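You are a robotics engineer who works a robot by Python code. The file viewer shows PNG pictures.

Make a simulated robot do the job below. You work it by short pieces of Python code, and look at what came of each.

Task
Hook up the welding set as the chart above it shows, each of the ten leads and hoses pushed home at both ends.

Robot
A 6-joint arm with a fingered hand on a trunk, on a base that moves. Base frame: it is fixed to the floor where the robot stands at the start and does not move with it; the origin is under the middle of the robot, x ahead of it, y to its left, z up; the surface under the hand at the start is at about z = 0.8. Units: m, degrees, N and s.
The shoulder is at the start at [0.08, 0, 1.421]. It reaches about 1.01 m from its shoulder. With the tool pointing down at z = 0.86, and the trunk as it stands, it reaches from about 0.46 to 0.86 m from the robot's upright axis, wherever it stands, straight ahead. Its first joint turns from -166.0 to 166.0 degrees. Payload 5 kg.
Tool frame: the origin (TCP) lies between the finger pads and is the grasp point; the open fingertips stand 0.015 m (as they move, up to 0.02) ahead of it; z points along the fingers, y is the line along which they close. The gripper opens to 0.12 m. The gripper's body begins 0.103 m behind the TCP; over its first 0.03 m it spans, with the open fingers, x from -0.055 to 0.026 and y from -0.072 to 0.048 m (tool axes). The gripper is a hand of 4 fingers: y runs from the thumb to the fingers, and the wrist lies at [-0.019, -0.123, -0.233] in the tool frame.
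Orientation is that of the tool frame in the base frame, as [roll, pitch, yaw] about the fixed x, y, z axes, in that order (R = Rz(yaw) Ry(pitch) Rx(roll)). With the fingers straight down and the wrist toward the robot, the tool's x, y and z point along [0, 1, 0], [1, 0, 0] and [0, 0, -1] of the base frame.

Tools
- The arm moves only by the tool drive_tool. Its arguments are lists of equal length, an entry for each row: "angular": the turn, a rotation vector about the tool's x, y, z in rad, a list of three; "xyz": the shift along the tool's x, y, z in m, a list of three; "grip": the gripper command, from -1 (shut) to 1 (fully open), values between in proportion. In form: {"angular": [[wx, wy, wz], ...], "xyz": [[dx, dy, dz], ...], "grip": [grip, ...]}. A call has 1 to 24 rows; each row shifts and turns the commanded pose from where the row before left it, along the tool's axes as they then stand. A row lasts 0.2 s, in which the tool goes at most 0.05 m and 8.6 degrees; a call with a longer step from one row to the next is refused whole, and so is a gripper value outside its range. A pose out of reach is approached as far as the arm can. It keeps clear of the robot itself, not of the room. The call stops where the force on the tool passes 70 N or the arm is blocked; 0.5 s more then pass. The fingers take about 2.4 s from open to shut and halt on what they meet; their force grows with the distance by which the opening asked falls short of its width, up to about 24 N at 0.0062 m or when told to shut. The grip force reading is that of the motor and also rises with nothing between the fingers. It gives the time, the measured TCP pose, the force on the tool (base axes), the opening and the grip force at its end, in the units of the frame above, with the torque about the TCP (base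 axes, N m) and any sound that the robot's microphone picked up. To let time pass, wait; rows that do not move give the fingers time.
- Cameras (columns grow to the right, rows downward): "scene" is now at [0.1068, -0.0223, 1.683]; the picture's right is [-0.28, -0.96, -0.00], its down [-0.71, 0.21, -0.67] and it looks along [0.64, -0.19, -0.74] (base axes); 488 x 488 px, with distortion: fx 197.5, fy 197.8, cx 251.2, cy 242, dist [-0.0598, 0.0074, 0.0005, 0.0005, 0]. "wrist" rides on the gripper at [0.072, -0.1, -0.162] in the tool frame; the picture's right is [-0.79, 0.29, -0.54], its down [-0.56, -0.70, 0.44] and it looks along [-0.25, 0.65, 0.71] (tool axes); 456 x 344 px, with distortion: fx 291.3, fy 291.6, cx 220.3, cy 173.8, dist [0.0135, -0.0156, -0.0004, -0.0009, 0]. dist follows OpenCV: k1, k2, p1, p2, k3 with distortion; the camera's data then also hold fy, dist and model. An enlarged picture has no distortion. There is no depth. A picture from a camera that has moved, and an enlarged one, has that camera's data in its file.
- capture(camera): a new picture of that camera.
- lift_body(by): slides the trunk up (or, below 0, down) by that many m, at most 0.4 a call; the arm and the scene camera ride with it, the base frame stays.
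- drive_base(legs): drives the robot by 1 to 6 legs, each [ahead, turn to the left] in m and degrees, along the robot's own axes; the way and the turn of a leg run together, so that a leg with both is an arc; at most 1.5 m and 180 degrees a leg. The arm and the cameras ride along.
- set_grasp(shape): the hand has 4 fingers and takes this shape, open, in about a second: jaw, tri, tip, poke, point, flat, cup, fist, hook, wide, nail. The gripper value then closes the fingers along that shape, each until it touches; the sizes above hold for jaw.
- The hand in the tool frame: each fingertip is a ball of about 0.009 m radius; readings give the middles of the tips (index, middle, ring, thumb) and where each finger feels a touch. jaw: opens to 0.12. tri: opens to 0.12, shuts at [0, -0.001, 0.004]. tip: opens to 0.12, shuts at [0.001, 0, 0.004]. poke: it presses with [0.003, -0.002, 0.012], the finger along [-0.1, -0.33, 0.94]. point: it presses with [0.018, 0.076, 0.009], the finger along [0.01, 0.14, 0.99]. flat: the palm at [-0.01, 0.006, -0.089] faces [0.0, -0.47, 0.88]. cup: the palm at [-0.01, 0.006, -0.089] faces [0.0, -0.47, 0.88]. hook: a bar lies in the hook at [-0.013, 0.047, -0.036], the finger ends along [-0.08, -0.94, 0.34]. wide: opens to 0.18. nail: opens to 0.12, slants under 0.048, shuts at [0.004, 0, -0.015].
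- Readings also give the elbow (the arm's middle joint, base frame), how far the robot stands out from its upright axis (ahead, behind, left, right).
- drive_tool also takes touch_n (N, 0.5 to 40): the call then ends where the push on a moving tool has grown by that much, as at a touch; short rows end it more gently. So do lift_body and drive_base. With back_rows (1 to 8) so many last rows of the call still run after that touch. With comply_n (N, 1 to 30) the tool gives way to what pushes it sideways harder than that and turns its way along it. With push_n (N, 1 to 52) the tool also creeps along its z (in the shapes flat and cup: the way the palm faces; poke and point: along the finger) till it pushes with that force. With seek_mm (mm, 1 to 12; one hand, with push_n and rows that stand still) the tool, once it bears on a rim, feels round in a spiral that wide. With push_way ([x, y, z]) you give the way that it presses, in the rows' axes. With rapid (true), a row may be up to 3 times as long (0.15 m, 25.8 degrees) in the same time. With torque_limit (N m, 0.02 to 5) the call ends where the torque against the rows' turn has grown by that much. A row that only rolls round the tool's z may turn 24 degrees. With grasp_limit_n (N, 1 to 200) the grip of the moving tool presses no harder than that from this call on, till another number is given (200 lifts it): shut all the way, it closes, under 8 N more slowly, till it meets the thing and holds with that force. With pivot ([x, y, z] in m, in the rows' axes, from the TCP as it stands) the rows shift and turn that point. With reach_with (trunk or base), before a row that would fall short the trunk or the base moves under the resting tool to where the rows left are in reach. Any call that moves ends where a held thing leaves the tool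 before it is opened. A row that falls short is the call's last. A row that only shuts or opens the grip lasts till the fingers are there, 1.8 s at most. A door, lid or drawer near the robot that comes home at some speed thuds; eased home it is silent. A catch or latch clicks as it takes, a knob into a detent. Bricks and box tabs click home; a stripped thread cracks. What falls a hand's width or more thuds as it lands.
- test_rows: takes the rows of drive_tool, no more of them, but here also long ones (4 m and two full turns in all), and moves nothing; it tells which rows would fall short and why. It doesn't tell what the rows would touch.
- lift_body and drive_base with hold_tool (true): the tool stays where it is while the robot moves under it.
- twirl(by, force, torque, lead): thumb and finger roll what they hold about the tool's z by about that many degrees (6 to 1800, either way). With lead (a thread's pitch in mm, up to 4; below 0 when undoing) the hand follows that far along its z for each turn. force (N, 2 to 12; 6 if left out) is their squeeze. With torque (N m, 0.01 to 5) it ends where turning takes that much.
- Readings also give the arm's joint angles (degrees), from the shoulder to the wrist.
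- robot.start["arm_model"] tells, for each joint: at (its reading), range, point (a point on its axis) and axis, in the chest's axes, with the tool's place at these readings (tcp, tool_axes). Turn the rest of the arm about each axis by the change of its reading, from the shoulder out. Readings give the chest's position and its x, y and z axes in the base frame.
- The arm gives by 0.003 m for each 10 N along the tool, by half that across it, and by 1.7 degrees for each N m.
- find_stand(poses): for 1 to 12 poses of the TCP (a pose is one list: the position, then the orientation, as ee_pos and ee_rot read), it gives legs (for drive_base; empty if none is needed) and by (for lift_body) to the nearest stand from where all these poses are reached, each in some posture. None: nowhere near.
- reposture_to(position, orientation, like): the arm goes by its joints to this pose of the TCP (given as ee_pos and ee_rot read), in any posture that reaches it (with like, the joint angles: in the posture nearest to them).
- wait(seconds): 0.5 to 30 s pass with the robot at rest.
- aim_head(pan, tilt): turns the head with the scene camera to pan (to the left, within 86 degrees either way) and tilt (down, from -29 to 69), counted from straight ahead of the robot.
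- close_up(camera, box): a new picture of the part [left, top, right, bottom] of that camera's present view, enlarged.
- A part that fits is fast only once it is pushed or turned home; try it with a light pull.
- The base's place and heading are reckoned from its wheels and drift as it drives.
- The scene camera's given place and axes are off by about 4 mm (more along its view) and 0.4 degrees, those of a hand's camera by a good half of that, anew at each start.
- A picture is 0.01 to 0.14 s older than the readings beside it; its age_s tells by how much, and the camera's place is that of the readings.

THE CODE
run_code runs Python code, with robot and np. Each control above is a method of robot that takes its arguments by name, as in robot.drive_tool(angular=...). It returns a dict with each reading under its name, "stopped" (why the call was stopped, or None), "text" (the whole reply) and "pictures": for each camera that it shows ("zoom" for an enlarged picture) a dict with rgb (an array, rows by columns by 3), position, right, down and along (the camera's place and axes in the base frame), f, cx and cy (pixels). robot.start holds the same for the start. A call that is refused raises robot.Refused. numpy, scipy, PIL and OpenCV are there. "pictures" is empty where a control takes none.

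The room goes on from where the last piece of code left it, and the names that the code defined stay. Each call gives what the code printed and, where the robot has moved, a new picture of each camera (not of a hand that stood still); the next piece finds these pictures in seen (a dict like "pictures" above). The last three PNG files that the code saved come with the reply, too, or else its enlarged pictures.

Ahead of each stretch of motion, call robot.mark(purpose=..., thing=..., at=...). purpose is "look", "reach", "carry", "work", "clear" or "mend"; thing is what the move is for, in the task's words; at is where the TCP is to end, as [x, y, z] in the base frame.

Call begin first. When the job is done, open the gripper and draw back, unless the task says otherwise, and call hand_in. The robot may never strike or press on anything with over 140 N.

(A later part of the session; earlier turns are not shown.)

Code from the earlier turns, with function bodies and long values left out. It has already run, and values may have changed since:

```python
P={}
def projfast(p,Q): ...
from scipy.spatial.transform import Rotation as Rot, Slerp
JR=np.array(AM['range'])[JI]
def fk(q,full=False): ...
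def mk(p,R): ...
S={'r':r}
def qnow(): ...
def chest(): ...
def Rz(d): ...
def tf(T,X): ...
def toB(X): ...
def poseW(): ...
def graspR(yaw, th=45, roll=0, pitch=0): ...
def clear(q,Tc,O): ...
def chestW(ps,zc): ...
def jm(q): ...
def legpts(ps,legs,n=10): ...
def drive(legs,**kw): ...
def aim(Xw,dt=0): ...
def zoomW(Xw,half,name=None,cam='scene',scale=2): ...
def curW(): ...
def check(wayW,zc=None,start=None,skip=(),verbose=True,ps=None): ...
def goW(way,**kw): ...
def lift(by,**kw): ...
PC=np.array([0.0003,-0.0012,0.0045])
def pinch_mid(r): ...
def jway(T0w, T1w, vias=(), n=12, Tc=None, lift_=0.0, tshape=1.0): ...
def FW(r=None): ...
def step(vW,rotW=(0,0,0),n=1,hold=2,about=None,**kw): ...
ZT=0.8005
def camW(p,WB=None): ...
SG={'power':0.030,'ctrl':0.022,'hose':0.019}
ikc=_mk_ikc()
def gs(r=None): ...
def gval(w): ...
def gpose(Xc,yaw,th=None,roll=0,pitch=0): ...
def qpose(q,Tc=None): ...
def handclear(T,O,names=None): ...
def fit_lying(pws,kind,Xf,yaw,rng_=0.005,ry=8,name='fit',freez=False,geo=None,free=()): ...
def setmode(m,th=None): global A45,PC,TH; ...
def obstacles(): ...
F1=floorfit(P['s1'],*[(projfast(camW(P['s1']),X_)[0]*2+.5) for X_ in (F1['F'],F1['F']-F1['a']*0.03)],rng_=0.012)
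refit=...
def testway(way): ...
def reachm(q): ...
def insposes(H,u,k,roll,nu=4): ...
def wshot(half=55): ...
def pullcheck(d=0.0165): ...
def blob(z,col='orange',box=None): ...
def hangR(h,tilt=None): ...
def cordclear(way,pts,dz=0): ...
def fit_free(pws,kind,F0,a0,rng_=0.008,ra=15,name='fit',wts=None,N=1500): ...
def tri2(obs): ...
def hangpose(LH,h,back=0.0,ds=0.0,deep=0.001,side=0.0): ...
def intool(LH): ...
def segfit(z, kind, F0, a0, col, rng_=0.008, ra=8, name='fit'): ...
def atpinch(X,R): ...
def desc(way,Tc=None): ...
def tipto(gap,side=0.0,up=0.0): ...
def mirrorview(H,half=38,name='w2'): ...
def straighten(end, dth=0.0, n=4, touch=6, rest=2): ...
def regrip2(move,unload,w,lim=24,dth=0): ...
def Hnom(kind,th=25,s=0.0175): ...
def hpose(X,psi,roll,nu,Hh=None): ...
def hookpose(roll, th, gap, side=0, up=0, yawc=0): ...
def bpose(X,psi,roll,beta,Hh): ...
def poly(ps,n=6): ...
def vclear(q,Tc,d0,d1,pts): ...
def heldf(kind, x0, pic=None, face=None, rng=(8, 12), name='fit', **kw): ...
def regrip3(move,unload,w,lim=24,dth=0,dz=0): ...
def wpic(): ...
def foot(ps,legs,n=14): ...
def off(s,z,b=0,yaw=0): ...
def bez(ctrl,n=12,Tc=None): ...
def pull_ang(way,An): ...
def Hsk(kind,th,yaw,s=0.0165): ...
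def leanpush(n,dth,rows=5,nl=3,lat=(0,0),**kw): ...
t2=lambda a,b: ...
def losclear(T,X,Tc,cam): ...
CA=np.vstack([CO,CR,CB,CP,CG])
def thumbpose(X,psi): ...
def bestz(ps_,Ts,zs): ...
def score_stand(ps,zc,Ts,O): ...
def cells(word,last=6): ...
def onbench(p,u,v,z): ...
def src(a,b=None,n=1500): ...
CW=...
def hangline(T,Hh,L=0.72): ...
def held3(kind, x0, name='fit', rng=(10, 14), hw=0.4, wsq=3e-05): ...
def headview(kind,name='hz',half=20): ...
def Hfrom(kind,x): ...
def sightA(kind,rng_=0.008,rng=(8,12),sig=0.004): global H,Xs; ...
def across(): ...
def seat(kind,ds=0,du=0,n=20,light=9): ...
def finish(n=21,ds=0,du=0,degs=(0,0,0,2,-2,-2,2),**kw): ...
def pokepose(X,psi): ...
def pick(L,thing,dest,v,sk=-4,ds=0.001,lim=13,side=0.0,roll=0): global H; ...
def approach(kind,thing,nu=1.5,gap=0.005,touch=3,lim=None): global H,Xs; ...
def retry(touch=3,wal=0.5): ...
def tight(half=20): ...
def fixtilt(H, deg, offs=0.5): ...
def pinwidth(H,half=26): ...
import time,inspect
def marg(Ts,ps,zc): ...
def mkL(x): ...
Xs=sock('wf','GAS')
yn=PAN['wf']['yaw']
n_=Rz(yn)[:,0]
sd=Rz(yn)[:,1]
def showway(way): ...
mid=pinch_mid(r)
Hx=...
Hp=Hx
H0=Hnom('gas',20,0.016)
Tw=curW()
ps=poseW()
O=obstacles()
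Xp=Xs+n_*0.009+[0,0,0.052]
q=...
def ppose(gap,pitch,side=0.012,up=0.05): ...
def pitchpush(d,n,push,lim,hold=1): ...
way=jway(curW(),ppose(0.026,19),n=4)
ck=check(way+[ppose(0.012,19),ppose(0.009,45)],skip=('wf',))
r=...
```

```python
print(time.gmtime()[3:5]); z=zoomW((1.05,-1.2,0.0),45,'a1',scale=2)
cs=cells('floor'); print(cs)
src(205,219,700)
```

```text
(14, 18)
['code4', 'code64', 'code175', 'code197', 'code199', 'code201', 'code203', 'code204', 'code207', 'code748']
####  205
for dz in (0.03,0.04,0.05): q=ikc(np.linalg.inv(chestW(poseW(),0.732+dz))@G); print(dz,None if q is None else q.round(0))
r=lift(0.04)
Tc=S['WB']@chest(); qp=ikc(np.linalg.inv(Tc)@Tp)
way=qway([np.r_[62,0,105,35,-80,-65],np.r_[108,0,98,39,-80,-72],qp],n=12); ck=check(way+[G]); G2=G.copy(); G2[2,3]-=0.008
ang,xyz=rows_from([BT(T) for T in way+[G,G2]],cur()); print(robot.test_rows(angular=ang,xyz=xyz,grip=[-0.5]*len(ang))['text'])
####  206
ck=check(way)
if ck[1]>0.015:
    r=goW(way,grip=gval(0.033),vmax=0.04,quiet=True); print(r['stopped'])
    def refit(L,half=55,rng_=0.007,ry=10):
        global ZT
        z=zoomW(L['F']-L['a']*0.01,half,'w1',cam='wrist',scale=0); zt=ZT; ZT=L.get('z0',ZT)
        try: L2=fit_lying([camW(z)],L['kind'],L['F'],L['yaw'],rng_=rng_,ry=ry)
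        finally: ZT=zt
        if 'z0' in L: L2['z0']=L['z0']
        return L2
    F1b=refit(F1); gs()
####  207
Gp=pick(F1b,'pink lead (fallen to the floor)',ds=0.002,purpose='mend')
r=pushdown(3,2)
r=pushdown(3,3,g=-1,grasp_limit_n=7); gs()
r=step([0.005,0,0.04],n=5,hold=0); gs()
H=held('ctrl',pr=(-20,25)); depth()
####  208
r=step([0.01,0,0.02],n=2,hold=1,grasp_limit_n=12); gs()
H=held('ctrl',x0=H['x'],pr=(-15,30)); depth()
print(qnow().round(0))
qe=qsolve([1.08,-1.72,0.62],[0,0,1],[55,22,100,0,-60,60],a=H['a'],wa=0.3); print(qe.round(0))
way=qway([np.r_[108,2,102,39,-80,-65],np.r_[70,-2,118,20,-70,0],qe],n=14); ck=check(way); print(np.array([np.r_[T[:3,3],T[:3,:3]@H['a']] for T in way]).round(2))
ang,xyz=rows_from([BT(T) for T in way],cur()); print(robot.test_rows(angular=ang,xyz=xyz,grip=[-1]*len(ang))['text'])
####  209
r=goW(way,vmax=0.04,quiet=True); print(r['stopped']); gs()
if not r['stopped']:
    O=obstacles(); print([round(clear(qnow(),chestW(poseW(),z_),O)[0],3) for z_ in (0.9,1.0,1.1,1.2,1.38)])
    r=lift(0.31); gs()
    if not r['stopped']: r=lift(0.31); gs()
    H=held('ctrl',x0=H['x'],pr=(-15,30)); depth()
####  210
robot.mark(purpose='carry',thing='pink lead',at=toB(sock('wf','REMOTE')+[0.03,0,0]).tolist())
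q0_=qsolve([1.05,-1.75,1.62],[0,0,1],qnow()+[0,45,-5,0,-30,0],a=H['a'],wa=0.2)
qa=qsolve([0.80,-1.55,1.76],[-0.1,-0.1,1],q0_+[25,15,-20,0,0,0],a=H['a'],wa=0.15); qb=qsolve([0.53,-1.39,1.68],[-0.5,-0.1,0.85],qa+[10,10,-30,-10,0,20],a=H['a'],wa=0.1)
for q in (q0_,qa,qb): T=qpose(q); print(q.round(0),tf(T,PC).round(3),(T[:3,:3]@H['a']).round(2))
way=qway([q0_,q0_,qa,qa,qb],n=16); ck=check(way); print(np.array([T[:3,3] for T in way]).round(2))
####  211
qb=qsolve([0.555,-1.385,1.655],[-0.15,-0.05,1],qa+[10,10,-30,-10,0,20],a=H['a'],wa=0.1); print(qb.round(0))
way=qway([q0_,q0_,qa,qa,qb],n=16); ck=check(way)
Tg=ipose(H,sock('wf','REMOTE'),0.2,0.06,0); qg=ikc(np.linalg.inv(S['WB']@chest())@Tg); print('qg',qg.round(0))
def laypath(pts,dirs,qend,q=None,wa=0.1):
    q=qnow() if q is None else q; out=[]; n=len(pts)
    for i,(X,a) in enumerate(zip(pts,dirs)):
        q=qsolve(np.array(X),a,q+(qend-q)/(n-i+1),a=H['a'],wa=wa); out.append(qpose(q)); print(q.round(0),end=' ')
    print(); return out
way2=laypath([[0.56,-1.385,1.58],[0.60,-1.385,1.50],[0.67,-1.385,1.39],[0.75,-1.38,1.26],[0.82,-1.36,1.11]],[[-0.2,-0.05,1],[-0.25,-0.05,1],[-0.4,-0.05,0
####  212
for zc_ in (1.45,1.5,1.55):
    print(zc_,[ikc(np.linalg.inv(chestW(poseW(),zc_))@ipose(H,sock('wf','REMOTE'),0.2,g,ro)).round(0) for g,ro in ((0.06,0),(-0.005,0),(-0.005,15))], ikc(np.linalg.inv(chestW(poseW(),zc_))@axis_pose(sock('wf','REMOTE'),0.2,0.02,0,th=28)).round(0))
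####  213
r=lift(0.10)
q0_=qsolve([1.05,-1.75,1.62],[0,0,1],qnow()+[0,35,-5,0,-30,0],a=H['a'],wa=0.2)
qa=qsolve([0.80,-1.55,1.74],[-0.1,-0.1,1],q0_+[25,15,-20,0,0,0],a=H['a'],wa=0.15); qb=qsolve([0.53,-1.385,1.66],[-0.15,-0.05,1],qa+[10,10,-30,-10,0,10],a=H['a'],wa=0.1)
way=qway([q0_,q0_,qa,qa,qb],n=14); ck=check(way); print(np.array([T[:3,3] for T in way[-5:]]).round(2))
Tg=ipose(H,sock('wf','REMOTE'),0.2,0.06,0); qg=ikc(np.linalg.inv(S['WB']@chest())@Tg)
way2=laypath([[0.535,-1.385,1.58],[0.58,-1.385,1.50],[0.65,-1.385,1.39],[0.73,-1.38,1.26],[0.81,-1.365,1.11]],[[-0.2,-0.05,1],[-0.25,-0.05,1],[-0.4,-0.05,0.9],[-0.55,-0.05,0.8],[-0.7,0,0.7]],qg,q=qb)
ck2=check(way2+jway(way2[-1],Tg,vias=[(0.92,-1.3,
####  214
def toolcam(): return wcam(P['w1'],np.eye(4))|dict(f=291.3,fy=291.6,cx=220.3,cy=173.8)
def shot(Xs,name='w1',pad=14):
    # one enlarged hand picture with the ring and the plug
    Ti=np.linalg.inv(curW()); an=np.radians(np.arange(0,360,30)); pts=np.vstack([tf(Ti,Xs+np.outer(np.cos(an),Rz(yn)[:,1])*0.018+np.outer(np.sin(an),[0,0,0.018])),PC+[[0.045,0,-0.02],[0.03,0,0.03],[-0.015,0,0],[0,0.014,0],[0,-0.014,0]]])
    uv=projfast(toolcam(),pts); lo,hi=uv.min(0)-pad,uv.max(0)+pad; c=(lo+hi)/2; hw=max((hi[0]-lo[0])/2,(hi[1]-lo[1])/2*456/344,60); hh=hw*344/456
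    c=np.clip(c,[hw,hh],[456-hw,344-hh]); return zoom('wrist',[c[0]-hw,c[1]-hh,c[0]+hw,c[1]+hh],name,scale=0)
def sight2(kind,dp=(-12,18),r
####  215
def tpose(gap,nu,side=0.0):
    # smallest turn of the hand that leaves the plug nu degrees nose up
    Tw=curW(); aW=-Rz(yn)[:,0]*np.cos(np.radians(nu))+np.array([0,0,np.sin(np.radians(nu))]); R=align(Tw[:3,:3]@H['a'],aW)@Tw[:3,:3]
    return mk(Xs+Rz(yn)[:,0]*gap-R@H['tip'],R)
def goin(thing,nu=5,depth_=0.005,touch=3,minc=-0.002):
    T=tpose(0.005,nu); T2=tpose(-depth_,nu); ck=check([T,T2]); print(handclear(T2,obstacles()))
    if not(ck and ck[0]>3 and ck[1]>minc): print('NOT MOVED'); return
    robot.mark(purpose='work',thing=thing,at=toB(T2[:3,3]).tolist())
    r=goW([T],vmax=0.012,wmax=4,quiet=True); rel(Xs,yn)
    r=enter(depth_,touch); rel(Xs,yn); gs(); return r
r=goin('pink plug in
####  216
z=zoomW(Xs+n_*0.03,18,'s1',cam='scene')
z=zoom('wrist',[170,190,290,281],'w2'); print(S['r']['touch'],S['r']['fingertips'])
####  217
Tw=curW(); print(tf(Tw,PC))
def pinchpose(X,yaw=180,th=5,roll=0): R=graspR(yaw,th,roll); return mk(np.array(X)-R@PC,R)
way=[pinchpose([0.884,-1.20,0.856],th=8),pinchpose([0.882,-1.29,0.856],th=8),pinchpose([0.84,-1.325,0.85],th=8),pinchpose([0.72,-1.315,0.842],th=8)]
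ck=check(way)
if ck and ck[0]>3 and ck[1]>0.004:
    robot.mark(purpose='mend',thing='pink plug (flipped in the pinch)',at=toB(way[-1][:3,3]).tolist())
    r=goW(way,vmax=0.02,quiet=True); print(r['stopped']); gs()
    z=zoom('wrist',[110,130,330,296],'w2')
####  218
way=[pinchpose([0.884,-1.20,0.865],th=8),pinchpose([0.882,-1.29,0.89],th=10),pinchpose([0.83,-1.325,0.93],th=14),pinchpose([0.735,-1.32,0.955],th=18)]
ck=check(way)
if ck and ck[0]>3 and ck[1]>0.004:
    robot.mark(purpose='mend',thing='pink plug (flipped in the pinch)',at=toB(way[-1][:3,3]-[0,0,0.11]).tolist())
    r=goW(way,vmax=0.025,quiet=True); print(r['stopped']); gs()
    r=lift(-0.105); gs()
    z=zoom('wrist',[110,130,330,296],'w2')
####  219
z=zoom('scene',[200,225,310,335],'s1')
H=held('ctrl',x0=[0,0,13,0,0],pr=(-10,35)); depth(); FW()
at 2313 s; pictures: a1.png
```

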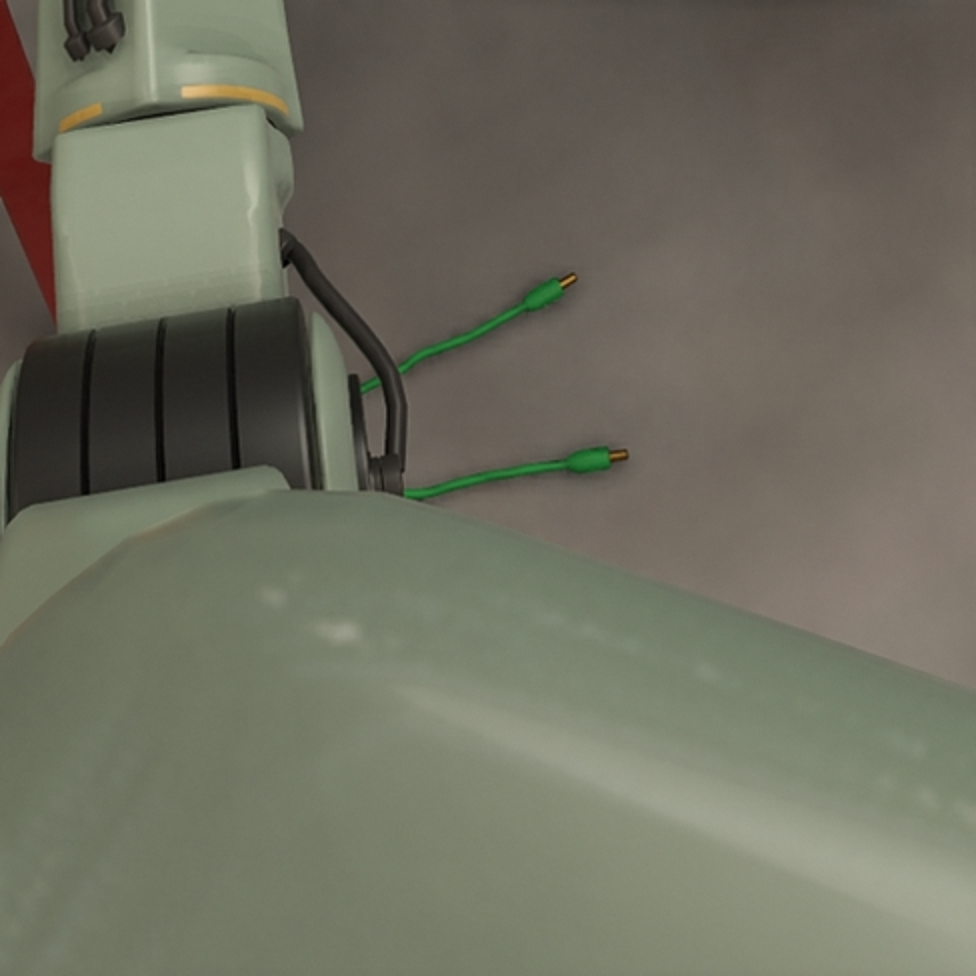

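```python
print(F1); pa=camW(P['a1']); Z0=F1['z0']
def fitfloor(ps_,F,yaw,**kw):
    global ZT
    zt=ZT; ZT=Z0
    try: L=fit_lying(ps_,'gas',F,yaw,**kw)
    finally: ZT=zt
    L['z0']=Z0; return L
FL=[]
for (u,v),(u2,v2) in (((558,286),(527,302)),((608,458),(568,462))):
    F=onbench(pa,u/2,v/2,Z0+0.008); B=onbench(pa,u2/2,v2/2,Z0+0.008); FL.append(fitfloor([pa],F,np.degrees(np.arctan2(*(F-B)[1::-1])),name=None,rng_=0.005,ry=6))
print([onbench(pa,u/2,v/2,Z0).round(3) for u,v in ((360,390),(405,495))])
def gfloor(L,sk=-2,ds=0.002,back=0.02,up=0.04):
    Xc=L['F']-L['a']*(SG['gas']+ds); Xc[2]=Z0+0.011; G=gpose(Xc,L['yaw']+sk); Tp=G.copy(); Tp[:3,3]+=-L['a']*back+[0,0,up]; return G,Tp
ps=poseW()
for i,L in enumerate(FL):
    G,Tp=gfloor(L); print(i,handclear(G,{k:v for k,v in obstacles().items() if k!='floor'}))
    for ps_ in (ps,legpts(ps,[[0.15,0]],1)[-1],legpts(ps,[[0.15,-40]],1)[-1],legpts(ps,[[0.2,-70]],1)[-1],(1.45,-1.35,-134),(1.42,-1.42,-150)):
        print('   ',np.round(ps_,2),[(zc,round(m),None if qs is None else qs[0].round(0).astype(int).tolist()) for zc in (0.73,0.76) for m,qs in [marg([G,Tp],ps_,zc)]])
```

```text
{'F': array([ 0.9388, -1.2413,  0.0097]), 'a': array([ 0.7709, -0.637 ,  0.    ]), 'yaw': np.float64(-39.56719900807355), 'kind': 'ctrl', 'z0': 0.0}
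lying F [ 0.9535 -1.086   0.008 ] yaw 90.4 shift [0.4 0.3 0.7] score 0.59
lying F [ 1.0845 -1.1126  0.008 ] yaw 72.3 shift [-1.4  0.3  3.7] score 0.67
[array([ 0.951, -1.265,  0.   ]), array([ 1.036, -1.266,  0.   ])]
0 {}
    [   1.57   -1.43 -133.85] [(0.73, -99, None), (0.76, -99, None)]
    [   1.47   -1.54 -133.85] [(0.73, -99, None), (0.76, -99, None)]
    [   1.44   -1.5  -173.85] [(0.73, -99, None), (0.76, -99, None)]
    [   1.39   -1.47 -203.85] [(0.73, -99, None), (0.76, -99, None)]
    [   1.45   -1.35 -134.  ] [(0.73, -99, None), (0.76, -99, None)]
    [   1.42   -1.42 -150.  ] [(0.73, -99, None), (0.76, -99, None)]
1 {}
    [   1.57   -1.43 -133.85] [(0.73, -99, None), (0.76, -99, None)]
    [   1.47   -1.54 -133.85] [(0.73, -99, None), (0.76, -99, None)]
    [   1.44   -1.5  -173.85] [(0.73, -99, None), (0.76, -99, None)]
    [   1.39   -1.47 -203.85] [(0.73, -1, [10, 16, 56, -25, -105, 173]), (0.76, -4, [10, 19, 45, -25, -98, 176])]
    [   1.45   -1.35 -134.  ] [(0.73, -7, [72, 28, 36, -20, -101, -177]), (0.76, -99, None)]
    [   1.42   -1.42 -150.  ] [(0.73, -4, [64, 25, 41, -25, -100, 176]), (0.76, -7, [64, 33, 22, -24, -89, -179])]
at 2313 s; pictures: none, as the robot has not moved
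```

```python
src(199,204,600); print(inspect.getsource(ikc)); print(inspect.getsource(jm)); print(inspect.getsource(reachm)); print(JR); print(S['r']['stands out'])
res=[]
for i,L in enumerate(FL):
    G,Tp=gfloor(L)
    for d in np.arange(1.2,1.55,0.05):
        for l in np.arange(-1.65,-0.7,0.06):
            if np.hypot(d-L['F'][0],l-L['F'][1])<0.37: continue
            az=np.degrees(np.arctan2(L['F'][1]-l,L['F'][0]-d))
            for q1 in (-60,0,60,100):
                m,qs=marg([G,Tp],(d,l,az+q1),0.74)
                if m>0: res.append((round(m),i,round(d,2),round(l,2),round((az+q1+180)%360-180),qs[0].round(0).astype(int).tolist()))
res.sort(key=lambda t:-t[0]); print(len(res))
for t in res[:30]: print(t)
```

```text
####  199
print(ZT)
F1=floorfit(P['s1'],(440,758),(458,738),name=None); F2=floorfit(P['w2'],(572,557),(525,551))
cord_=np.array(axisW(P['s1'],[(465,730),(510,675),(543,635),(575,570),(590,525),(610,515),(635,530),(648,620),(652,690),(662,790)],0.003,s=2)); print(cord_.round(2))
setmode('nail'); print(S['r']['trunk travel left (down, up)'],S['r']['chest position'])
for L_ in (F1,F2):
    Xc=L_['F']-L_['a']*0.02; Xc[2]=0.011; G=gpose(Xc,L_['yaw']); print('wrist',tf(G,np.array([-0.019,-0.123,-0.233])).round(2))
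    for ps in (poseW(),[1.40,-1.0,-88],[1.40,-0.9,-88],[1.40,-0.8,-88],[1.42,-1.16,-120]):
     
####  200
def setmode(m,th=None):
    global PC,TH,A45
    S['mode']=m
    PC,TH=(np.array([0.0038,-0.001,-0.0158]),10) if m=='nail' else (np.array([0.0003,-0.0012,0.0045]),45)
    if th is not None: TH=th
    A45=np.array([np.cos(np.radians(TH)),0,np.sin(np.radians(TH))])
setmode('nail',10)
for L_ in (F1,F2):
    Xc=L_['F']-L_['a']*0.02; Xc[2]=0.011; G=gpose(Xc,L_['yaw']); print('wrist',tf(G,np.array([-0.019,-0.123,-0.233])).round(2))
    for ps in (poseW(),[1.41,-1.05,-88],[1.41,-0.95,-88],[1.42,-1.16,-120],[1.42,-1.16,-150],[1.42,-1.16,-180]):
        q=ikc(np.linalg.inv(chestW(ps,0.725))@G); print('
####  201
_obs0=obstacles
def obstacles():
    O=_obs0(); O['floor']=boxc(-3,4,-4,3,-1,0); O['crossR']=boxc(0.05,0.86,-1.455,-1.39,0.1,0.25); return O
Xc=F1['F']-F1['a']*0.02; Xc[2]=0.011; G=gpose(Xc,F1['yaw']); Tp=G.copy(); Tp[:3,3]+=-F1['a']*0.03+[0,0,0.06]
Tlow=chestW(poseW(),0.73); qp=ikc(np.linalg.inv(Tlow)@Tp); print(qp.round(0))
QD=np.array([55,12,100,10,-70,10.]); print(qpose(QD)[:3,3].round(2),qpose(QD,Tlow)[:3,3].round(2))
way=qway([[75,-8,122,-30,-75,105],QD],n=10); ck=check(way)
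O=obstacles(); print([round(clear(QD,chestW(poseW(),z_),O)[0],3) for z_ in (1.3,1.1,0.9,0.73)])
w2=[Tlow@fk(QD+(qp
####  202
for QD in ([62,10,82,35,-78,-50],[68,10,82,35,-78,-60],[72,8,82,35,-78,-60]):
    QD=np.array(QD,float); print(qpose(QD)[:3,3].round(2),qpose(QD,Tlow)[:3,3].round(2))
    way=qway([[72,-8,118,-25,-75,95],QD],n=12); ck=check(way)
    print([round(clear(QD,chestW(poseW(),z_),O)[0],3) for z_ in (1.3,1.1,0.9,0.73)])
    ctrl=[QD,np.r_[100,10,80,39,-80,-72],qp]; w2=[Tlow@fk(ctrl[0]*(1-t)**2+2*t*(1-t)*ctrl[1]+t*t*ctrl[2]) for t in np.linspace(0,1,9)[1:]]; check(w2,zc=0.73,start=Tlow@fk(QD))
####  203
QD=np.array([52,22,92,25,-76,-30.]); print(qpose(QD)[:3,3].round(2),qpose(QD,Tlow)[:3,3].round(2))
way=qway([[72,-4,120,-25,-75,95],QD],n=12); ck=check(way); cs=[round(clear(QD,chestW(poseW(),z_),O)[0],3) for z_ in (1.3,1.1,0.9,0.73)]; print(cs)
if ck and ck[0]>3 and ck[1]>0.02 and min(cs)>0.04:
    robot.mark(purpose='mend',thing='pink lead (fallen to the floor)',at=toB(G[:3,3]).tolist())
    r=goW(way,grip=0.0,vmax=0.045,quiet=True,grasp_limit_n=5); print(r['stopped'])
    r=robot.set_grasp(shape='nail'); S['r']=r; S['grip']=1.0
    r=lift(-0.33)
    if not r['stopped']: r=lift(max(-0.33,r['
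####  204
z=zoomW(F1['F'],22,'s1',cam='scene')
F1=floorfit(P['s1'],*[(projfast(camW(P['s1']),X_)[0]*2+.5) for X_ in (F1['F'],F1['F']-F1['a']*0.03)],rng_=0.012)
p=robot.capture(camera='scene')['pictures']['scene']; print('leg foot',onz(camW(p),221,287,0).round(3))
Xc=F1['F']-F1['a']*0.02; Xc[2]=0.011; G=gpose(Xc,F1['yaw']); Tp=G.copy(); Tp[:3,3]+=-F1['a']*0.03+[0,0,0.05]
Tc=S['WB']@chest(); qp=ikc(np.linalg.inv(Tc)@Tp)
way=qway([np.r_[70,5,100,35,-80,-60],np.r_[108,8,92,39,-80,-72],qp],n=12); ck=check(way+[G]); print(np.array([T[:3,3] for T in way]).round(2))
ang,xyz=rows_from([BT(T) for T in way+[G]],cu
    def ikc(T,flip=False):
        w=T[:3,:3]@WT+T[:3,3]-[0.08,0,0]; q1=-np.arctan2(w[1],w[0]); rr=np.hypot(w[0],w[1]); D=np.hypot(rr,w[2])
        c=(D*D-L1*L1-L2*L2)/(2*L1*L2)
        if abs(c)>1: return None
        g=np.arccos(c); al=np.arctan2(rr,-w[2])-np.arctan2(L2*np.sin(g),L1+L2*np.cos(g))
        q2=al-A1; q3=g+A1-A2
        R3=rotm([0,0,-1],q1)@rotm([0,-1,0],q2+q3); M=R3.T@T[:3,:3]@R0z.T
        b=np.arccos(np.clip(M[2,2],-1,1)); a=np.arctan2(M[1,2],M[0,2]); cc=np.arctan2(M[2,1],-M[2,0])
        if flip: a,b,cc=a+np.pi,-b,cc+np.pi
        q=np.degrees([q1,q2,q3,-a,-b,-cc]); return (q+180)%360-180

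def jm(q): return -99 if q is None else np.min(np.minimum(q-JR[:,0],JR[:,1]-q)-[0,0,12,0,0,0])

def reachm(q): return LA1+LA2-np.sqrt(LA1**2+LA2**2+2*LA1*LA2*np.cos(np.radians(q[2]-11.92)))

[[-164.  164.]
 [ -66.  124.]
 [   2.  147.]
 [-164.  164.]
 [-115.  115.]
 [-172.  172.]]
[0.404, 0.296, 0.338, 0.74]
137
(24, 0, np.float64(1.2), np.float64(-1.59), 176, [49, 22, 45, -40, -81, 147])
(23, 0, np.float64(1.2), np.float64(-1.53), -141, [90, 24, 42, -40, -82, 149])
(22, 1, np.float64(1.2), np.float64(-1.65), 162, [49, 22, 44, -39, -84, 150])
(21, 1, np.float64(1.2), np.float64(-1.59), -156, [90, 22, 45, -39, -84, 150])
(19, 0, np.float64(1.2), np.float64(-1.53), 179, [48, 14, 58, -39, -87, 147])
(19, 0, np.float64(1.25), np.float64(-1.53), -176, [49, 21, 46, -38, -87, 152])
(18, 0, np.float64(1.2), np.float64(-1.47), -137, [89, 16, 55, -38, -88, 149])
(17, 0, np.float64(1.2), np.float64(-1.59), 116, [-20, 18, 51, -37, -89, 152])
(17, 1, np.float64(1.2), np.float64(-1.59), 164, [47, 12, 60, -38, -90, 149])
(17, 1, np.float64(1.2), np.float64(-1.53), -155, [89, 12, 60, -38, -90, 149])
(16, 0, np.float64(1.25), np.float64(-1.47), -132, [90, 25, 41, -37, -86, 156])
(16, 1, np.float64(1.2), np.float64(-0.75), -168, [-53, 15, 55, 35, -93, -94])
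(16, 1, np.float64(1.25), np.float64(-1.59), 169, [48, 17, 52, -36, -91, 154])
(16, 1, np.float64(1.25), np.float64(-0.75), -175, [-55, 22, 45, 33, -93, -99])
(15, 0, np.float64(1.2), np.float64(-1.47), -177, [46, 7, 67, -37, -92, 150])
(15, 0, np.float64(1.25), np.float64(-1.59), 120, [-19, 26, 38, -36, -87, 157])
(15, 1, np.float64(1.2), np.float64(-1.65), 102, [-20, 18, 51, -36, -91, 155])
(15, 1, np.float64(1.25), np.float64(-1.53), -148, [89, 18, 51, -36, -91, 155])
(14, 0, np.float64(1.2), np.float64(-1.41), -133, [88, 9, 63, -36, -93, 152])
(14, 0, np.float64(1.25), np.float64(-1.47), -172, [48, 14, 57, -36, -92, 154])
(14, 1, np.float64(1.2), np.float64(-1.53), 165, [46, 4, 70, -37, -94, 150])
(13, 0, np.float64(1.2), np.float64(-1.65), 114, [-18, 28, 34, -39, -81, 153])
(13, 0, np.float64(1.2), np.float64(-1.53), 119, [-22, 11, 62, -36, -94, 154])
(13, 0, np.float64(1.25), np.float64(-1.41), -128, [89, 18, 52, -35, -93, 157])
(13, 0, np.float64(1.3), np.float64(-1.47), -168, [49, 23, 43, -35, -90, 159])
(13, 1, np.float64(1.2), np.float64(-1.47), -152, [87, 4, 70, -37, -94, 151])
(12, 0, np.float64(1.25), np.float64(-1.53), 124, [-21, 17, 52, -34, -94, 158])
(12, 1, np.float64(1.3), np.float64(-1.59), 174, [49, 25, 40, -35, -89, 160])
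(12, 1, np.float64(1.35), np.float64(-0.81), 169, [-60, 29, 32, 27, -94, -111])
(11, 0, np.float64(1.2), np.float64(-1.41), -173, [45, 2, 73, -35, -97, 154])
at 2313 s; pictures: none, as the robot has not moved
```

```python
setmode('nail',26); ps=poseW()
for Lg in ([[0.30,-58]],[[0.31,-50]],[[0.33,-52]]):
    pe=legpts(ps,Lg,1)[-1]
    for i in (0,1):
        G,Tp=gfloor(FL[i]); m,qs=marg([G,Tp],pe,0.74); print(pe.round(2),i,round(m),None if qs is None else qs[0].round(0),round(reachm(qs[0])*1000) if qs else None)
QD=np.array([62,2,84,-36,-96,148.]); print(tf(qpose(QD),PC),[round(float(clear(QD,chestW(ps,z_),obstacles())[0]),3) for z_ in (1.47,1.3,1.1,0.9,0.76)],vclear(QD,S['WB']@chest(),0,-0.72,CA))
T1=curW().copy(); T1[:3,3]+=n_*0.06+[0,0,0.01]
way=[T1]+jway(T1,qpose(QD),[T1[:3,3]+[0.13,-0.04,0.02]],n=8); ck=check(way,skip=('wf',)); print(cordclear(way,CA))
if ck and ck[0]>3 and ck[1]>0.015 and testway(way):
    robot.mark(purpose='mend',thing='green hose (fallen to the floor)',at=toB(gfloor(FL[0])[0][:3,3]).tolist())
    S['grip']=gval(0.032); r=goW(way,grip=S['grip'],vmax=0.04,quiet=True); print(r['stopped'],qnow().round(0)); z=zoomW((1.0,-1.3,0.0),60,'a2',scale=2)
```

```text
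[   1.3    -1.52 -191.85] 0 7 [ 24.  23.  40. -39. -87. 165.] 23
[   1.3    -1.52 -191.85] 1 5 [ 34.  11.  59. -36. -97. 167.] 62
[   1.29   -1.54 -183.85] 0 8 [ 36.  28.  33. -41. -82. 164.] 12
[   1.29   -1.54 -183.85] 1 7 [ 46.  15.  54. -37. -93. 165.] 49
[   1.27   -1.54 -185.85] 0 11 [ 35.  23.  40. -41. -84. 161.] 23
[   1.27   -1.54 -185.85] 1 9 [ 46.  13.  57. -38. -93. 163.] 57
[ 1.1814 -1.2429  0.8006] [0.241, 0.174, 0.204, 0.212, 0.078] [0.18, 0.13, 0.165, 0.252, 0.37, 0.5]
joint margin 18 [ 62.   3.  92. -37. -97. 137.] clear 0.027 ('plug wf CONTROL', 'idx') max step 5 end q [ 62.   2.  84. -36. -96. 148.]
0.05
every row is in reach
None [ 62.   2.  84. -36. -96. 148.]
at 2315 s; pictures: scene, wrist, a2.png
```

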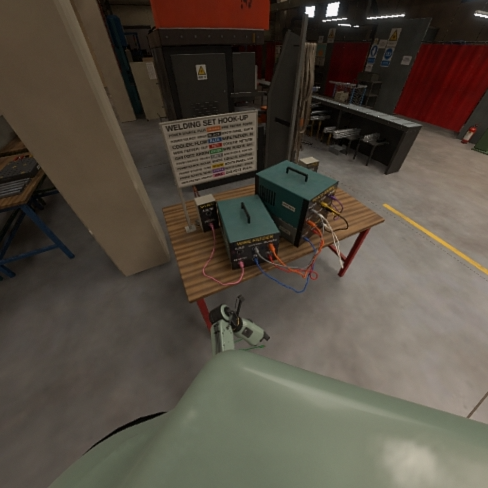

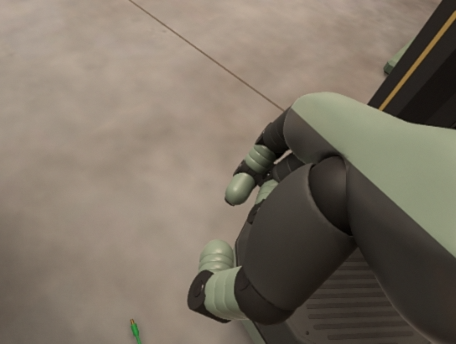

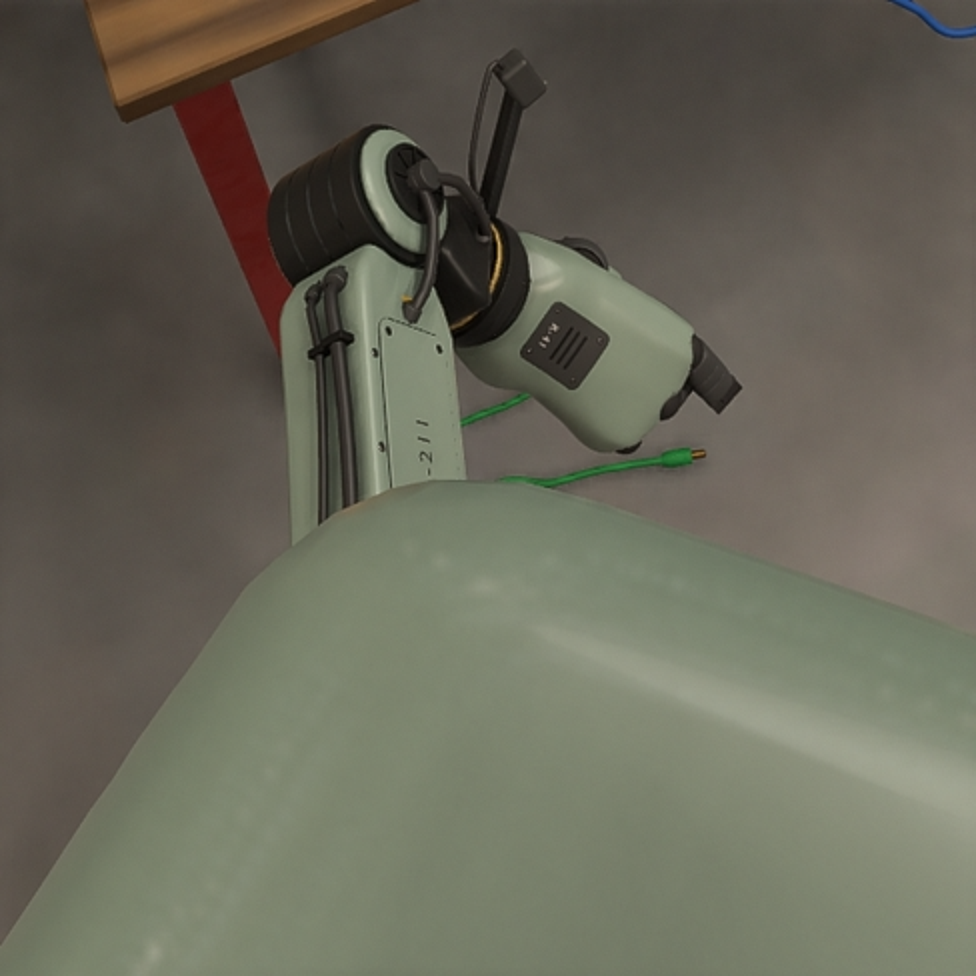

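```python
G,Tp=gfloor(FL[1]); res=[]; loop=poly([(1.085,-1.11,0),(1.036,-1.266,0),(1.01,-1.45,0),(0.96,-1.48,0)])
for a in np.arange(0.24,0.44,0.02):
    for t in range(-60,5,8):
        for t2 in (0,-20,-40):
            Lg=[[a,t]]+([[0,t2]] if t2 else []); pe=legpts(ps,Lg,1)[-1]; m,qs=marg([G,Tp],pe,0.74); dl=np.linalg.norm(loop[:,:2]-pe[:2],axis=1).min()
            if m>0 and dl>0.33: res.append((round(m),np.round(Lg,2).tolist(),pe.round(2).tolist(),round(dl,2),qs[0].round(0).astype(int).tolist(),round(reachm(qs[0])*1000)))
res.sort(key=lambda t:-t[0])
for t in res[:14]: print(t)
```

```text
(5, [[0.32, -28.0], [0.0, -20.0]], [1.3, -1.6, -181.85], np.float64(0.33), [52, 28, 32, -39, -85, 167], 12)
(5, [[0.32, -28.0], [0.0, -40.0]], [1.3, -1.6, -201.85], np.float64(0.33), [29, 23, 41, -38, -89, 167], 24)
(4, [[0.36, -20.0], [0.0, -40.0]], [1.28, -1.64, -193.85], np.float64(0.33), [43, 32, 24, -41, -80, 168], 4)
(3, [[0.28, -36.0], [0.0, -20.0]], [1.33, -1.56, -189.85], np.float64(0.34), [38, 22, 42, -36, -91, 169], 26)
(3, [[0.3, -28.0], [0.0, -20.0]], [1.32, -1.59, -181.85], np.float64(0.34), [49, 29, 31, -38, -86, 169], 10)
(3, [[0.3, -28.0], [0.0, -40.0]], [1.32, -1.59, -201.85], np.float64(0.34), [27, 24, 40, -37, -90, 169], 22)
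(3, [[0.34, -20.0], [0.0, -40.0]], [1.3, -1.63, -193.85], np.float64(0.34), [41, 32, 25, -40, -81, 169], 5)
(2, [[0.26, -52.0]], [1.34, -1.52, -185.85], np.float64(0.33), [38, 17, 50, -35, -96, 170], 41)
(2, [[0.26, -44.0]], [1.34, -1.54, -177.85], np.float64(0.34), [48, 22, 42, -35, -92, 170], 26)
(2, [[0.28, -36.0]], [1.33, -1.56, -169.85], np.float64(0.34), [60, 28, 33, -37, -87, 170], 12)
(2, [[0.28, -36.0], [0.0, -40.0]], [1.33, -1.56, -209.85], np.float64(0.34), [15, 19, 47, -35, -94, 170], 34)
(2, [[0.32, -20.0], [0.0, -40.0]], [1.31, -1.62, -193.85], np.float64(0.35), [39, 32, 25, -39, -83, 170], 5)
(1, [[0.26, -44.0], [0.0, -20.0]], [1.34, -1.54, -197.85], np.float64(0.34), [25, 19, 48, -34, -95, 171], 37)
(1, [[0.26, -36.0], [0.0, -20.0]], [1.35, -1.55, -189.85], np.float64(0.35), [35, 23, 40, -35, -92, 171], 23)
at 2315 s; pictures: none, as the robot has not moved
```

```python
def gfloor(L,sk=-2,ds=0.002,back=0.02,up=0.04,roll=0):
    Xc=L['F']-L['a']*(SG['gas']+ds); Xc[2]=Z0+0.011; G=gpose(Xc,L['yaw']+sk,roll=roll); Tp=G.copy(); Tp[:3,3]+=-L['a']*back+[0,0,up]; return G,Tp
CAll=np.vstack([CA,CW]); O=obstacles(); Of={k:O[k] for k in ('table','legFL')}
for th in (20,26):
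    setmode('nail',th); res=[]
    for i in (0,1):
        G,Tp=gfloor(FL[i],roll=-3)
        for d in np.arange(1.25,1.56,0.04):
            for l in np.arange(-1.7,-0.65,0.05):
                dl=np.linalg.norm(loop[:,:2]-[d,l],axis=1).min()
                if dl<0.32 or np.hypot(d-FL[i]['F'][0],l-FL[i]['F'][1])<0.39: continue
                for h in (-90,-110,-130,-150,-170,170):
                    m,qs=marg([G,Tp],(d,l,h),0.735)
                    if m>6: res.append((round(m),i,round(d,2),round(l,2),h,qs[0].round(0).astype(int).tolist(),round(reachm(qs[0])*1000),'loops %.2f'%np.linalg.norm(CAll[:,:2]-[d,l],axis=1).min()))
    res.sort(key=lambda t:-t[0]); print(th,len(res))
    for t in [t for t in res if float(t[-1][6:])>0.3][:12]: print('  ',t)
```

```text
20 31
   (8, 1, np.float64(1.33), np.float64(-1.55), -170, [60, 28, 33, -34, -92, 164], 13, 'loops 0.46')
   (8, 1, np.float64(1.33), np.float64(-1.55), 170, [38, 23, 43, -33, -96, 164], 27, 'loops 0.46')
   (8, 1, np.float64(1.41), np.float64(-0.85), -170, [-27, 30, 31, 23, -99, -121], 10, 'loops 0.31')
   (7, 1, np.float64(1.33), np.float64(-1.5), -150, [77, 25, 39, -33, -95, 165], 21, 'loops 0.44')
   (7, 1, np.float64(1.33), np.float64(-1.5), -170, [56, 19, 49, -32, -99, 164], 38, 'loops 0.44')
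   (6, 1, np.float64(1.45), np.float64(-0.9), -170, [-20, 32, 27, 19, -99, -128], 6, 'loops 0.35')
26 10
at 2315 s; pictures: none, as the robot has not moved
```

```python
setmode('nail',20); G,Tp=gfloor(FL[1],roll=-3); Lg=[[0.265,-52]]; pe=legpts(ps,Lg,1)[-1]; print(pe,marg([G,Tp],pe,0.735))
Pn=legpts(ps,Lg,6); print([round(float(clear(qnow(),chestW(p_,0.78),obstacles())[0]),3) for p_ in Pn],[vclear(qnow(),chestW(p_,0.78),0,0,CAll)[0] for p_ in Pn],tf(chestW(pe,0.78)@fk(qnow()),PC))
lift(-0.35); lift(0.78-S['r']['chest position'][2]); print(S['r']['stands out'],S['r']['trunk travel left (down, up)'])
aim((1.0,-1.3,0.0)); z=zoomW((1.0,-1.3,0.0),90,'a2',scale=2)
```

```text
[   1.3314   -1.5216 -185.8474] (np.float64(6.869502148416316), [array([ 39.9806,  19.3832,  48.6048, -32.2378, -98.7629, 164.1087]), array([  37.7983,   14.4716,   63.2786,  -32.4209, -108.1305,  160.5596])])
[0.098, 0.098, 0.098, 0.098, 0.098, 0.098] [0.459, 0.45, 0.442, 0.404, 0.364, 0.32] [ 1.2412 -1.0969  0.1111]
stopped: None | time_s: 2320.1 | ee_pos: [0.9364, -0.6674, 0.4346] | chest position: [1.0644, -1.0877, 1.1215]
stopped: None | time_s: 2324.7 | ee_pos: [0.937, -0.6689, 0.094] | chest position: [1.0648, -1.087, 0.7799]
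[0.329, 0.296, 0.338, 0.461] [-0.057, 0.783]
at 2326 s; pictures: scene, wrist, a2.png
```

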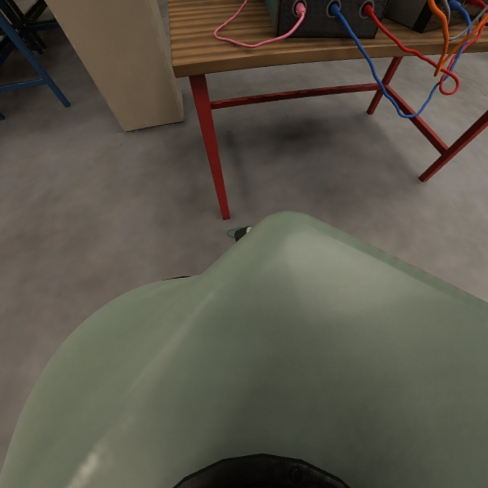

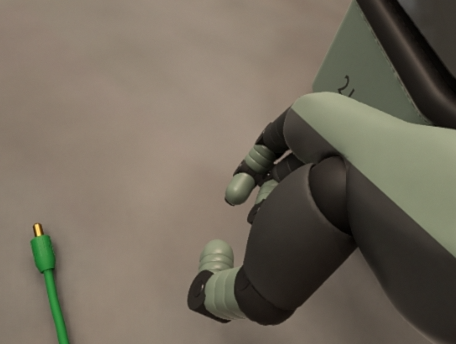

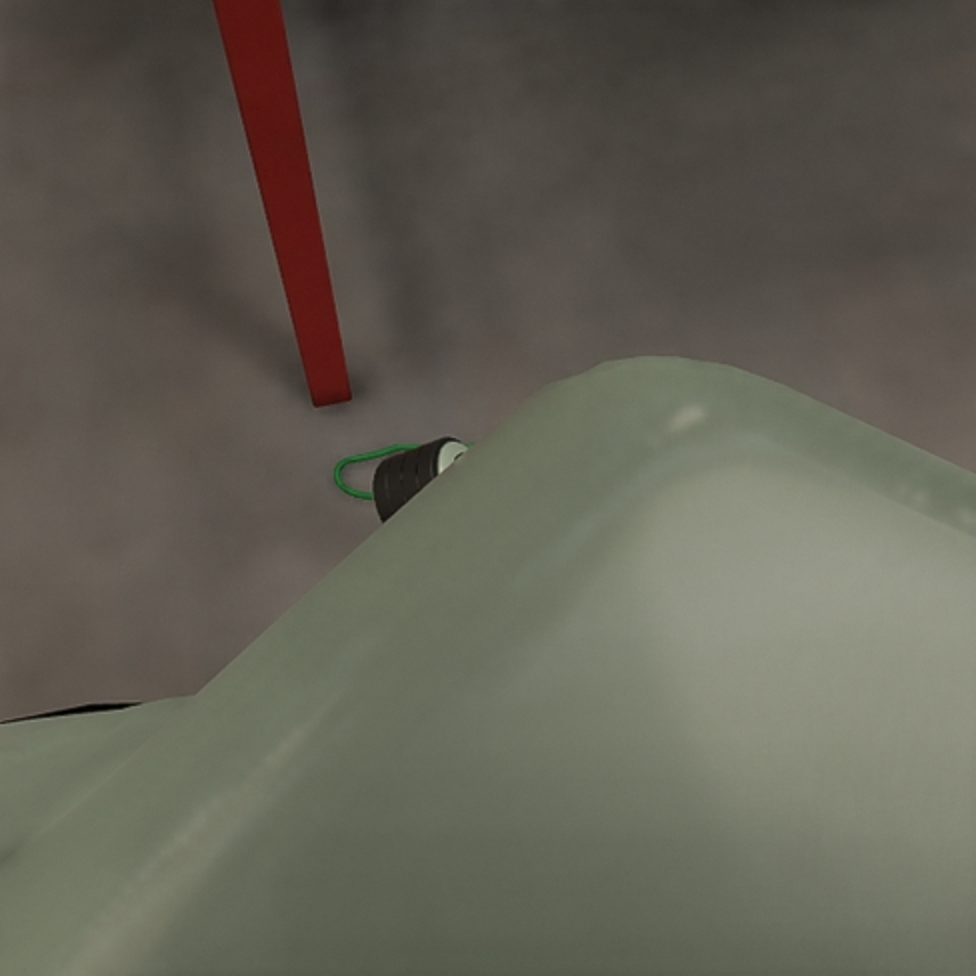

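```python
pz=camW(P['a2']); print([onbench(pz,u/2,v/2,0.003).round(3) for u,v in ((337,472),(355,495),(372,498))])
pw=camW(seen['wrist']); print('plug by wrist cam',onbench(pw,40,238,0.008).round(3),FL[1]['F'].round(3))
drive([[0.265,-52]]); ps=poseW(); Tc=S['WB']@chest()
G,Tp=gfloor(FL[1],roll=-3,up=0.045)
for zc in (0.73,0.74,0.75): print(zc,marg([G,Tp],ps,zc))
z=robot.capture(camera='wrist')['pictures']['wrist']; print(projfast(camW(z),np.array([FL[0]['F'],FL[1]['F']])))
```

```text
[array([ 0.939, -1.454,  0.003]), array([ 0.972, -1.44 ,  0.003]), array([ 0.979, -1.422,  0.003])]
plug by wrist cam [ 1.085 -1.112  0.008] [ 1.085 -1.113  0.008]
stopped: None | time_s: 2329.2 | ee_pos: [1.1013, -0.62, 0.0932] | force: [0.4, -0.7, 0.0] | robot x, y, heading: [0.841, -0.9715, 125.7]
  W [  1.3336  -1.5188 172.3526]
0.73 (np.float64(4.725800394559343), [array([  37.506 ,   18.4517,   51.0019,  -32.0346, -100.3382,  163.858 ]), array([  35.3017,   13.6414,   66.2147,  -32.4783, -110.2742,  159.9738])])
0.74 (np.float64(6.397994657808141), [array([ 37.506 ,  19.5483,  47.387 , -31.8172, -98.2007, 165.2073]), array([  35.3017,   14.1722,   63.7058,  -32.1053, -108.602 ,  161.0944])])
0.75 (np.float64(5.340605024283036), [array([ 37.506 ,  20.8547,  43.3399, -31.6393, -95.8695, 166.6594]), array([  35.3017,   14.7826,   61.0531,  -31.7598, -106.8687,  162.2285])])
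[[-1000.     -1000.    ]
 [  286.394    512.4045]]
at 2329 s; pictures: scene, wrist
```

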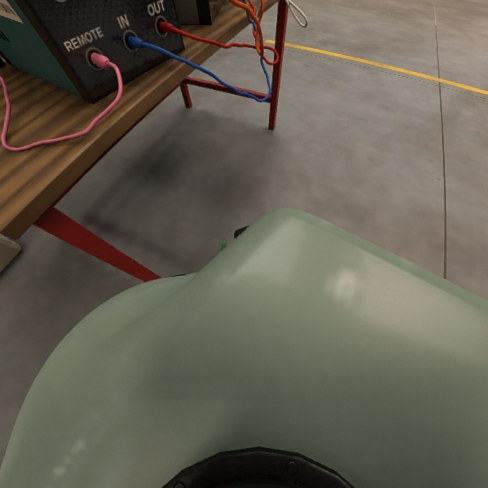

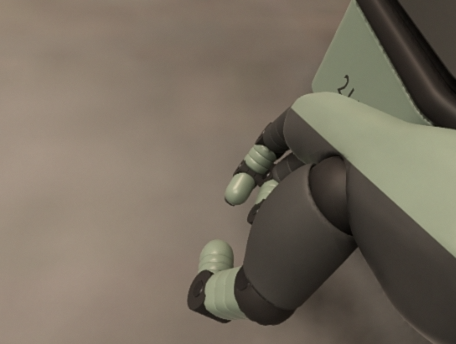

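```python
dz=S['r']['chest position'][2]-0.742; T=Tp.copy(); T[2,3]+=dz
way=jway(curW(),T,n=6); ck=check(way)
if ck and ck[0]>2 and ck[1]>0.02 and testway(way):
    S['grip']=gval(0.030); r=goW(way,grip=S['grip'],vmax=0.035,quiet=True); lift(-dz); print(qnow().round(0)); gs()
    pw=camW(robot.capture(camera='wrist')['pictures']['wrist']); print(projfast(pw,FL[1]['F']))
    LB_=refit(FL[1],half=70,rng_=0.015,ry=8)
```

```text
joint margin 7 [  35.   14.   64.  -32. -108.  161.] clear 0.090 ('floor', 'idx') max step 3 end q [  35.   14.   64.  -32. -108.  161.]
every row is in reach
stopped: None | time_s: 2331.9 | ee_pos: [0.9376, -0.5283, 0.0531] | chest position: [0.839, -0.9704, 0.7525]
[  36.   14.   64.  -32. -108.  161.]
  grip 2331.9 0.0312 0.1 [0.0043, 0.0245, -0.0144] [0.0033, -0.0253, -0.0167] None
[[165.7831 247.3439]]
lying F [ 1.0908 -1.1112  0.008 ] yaw 67.2 shift [ 6.3  1.4 -5.1] score 0.76
at 2332 s; pictures: scene, wrist, fit.png
```

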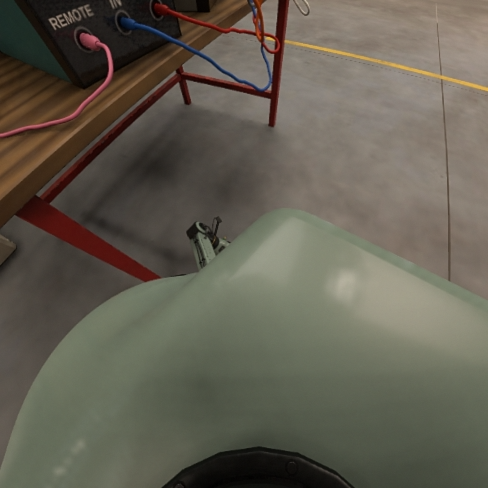

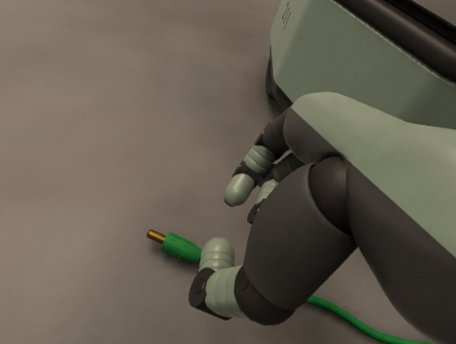

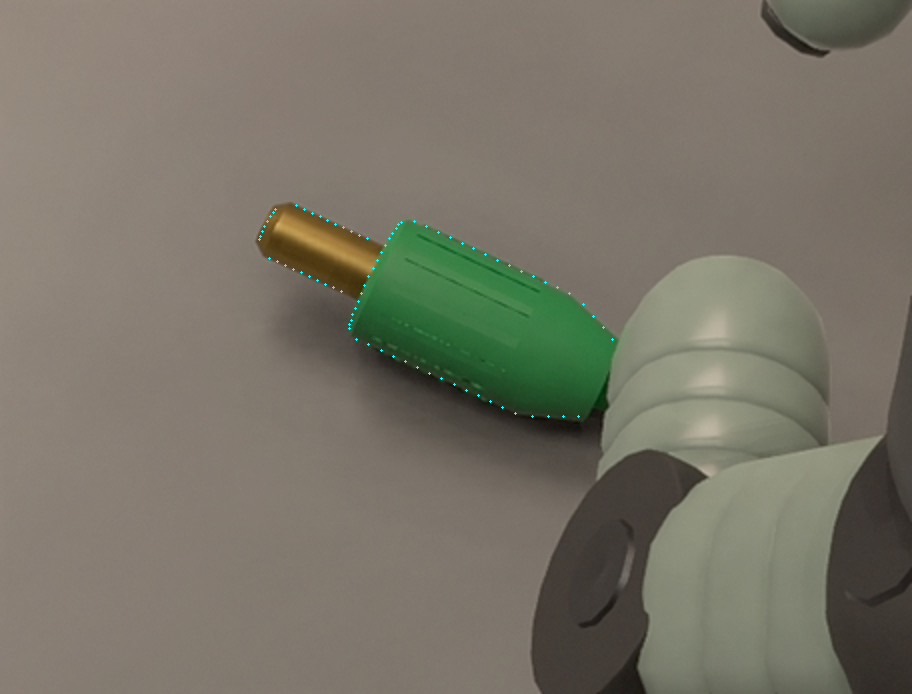

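```python
ps=poseW()
for sk in (-2,0,2):
    G,Tp=gfloor(LB_,sk=sk,roll=-3,ds=0.002); print(sk,[ikc(np.linalg.inv(chestW(ps,zc))@G).round(0).tolist() for zc in (0.7525,0.735)])
G,Tp=gfloor(LB_,sk=0,roll=-3,ds=0.002)
lift(0.735-S['r']['chest position'][2])
T2=G.copy(); T2[2,3]+=0.014; G2=G.copy(); G2[2,3]-=0.008
if testway([T2,G,G2]):
    r=goW([T2],vmax=0.015,wmax=6,quiet=True,nmin=2)
    r=robot.drive_tool(angular=[[0,0,0]]*5,xyz=[(G[:3,:3].T@[0,0,-0.005]).tolist()]*5,grip=[S['grip']]*5,touch_n=2.5); S['r']=r
    print('down:',r['stopped'] and r['stopped'][:20],'Pc err mm',(Rz(-LB_['yaw'])@(tf(curW(),PC)-tf(G,PC))).round(4)*1000,'z',tf(curW(),PC)[2].round(4),r.get('touch'),qnow().round(0),'tips z',tf(curW(),np.array(r['fingertips'])[[0,3]])[:,2].round(4))
    L3=refit(LB_,half=55,rng_=0.005,ry=6); intool(L3)
```

```text
-2 [[39.0, 24.0, 38.0, -30.0, -95.0, 171.0], [39.0, 21.0, 46.0, -30.0, -100.0, 168.0]]
0 [[39.0, 23.0, 40.0, -30.0, -95.0, 169.0], [39.0, 20.0, 47.0, -31.0, -100.0, 167.0]]
2 [[38.0, 21.0, 42.0, -31.0, -95.0, 167.0], [38.0, 19.0, 49.0, -32.0, -99.0, 165.0]]
stopped: None | time_s: 2332.6 | ee_pos: [0.9359, -0.5288, 0.05] | chest position: [0.8403, -0.9709, 0.7499]
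every row is in reach
down: stopped in row 4: th Pc err mm [0.5 1.4 1.7] z 0.0127 [None, None, None, [-0.0029, -0.027, -0.0072]] [ 39.  22.  41. -31. -96. 169.] tips z [0.0129 0.012 ]
lying F [ 1.0909 -1.1105  0.008 ] yaw 66.0 shift [ 0.1  0.7 -1.2] score 0.74
axis off pinch: y -3.6 up(toward palm) -3.8, behind face 16.7 yaw 0.9 th_eff 20.1
at 2335 s; pictures: scene, wrist, fit.png
```

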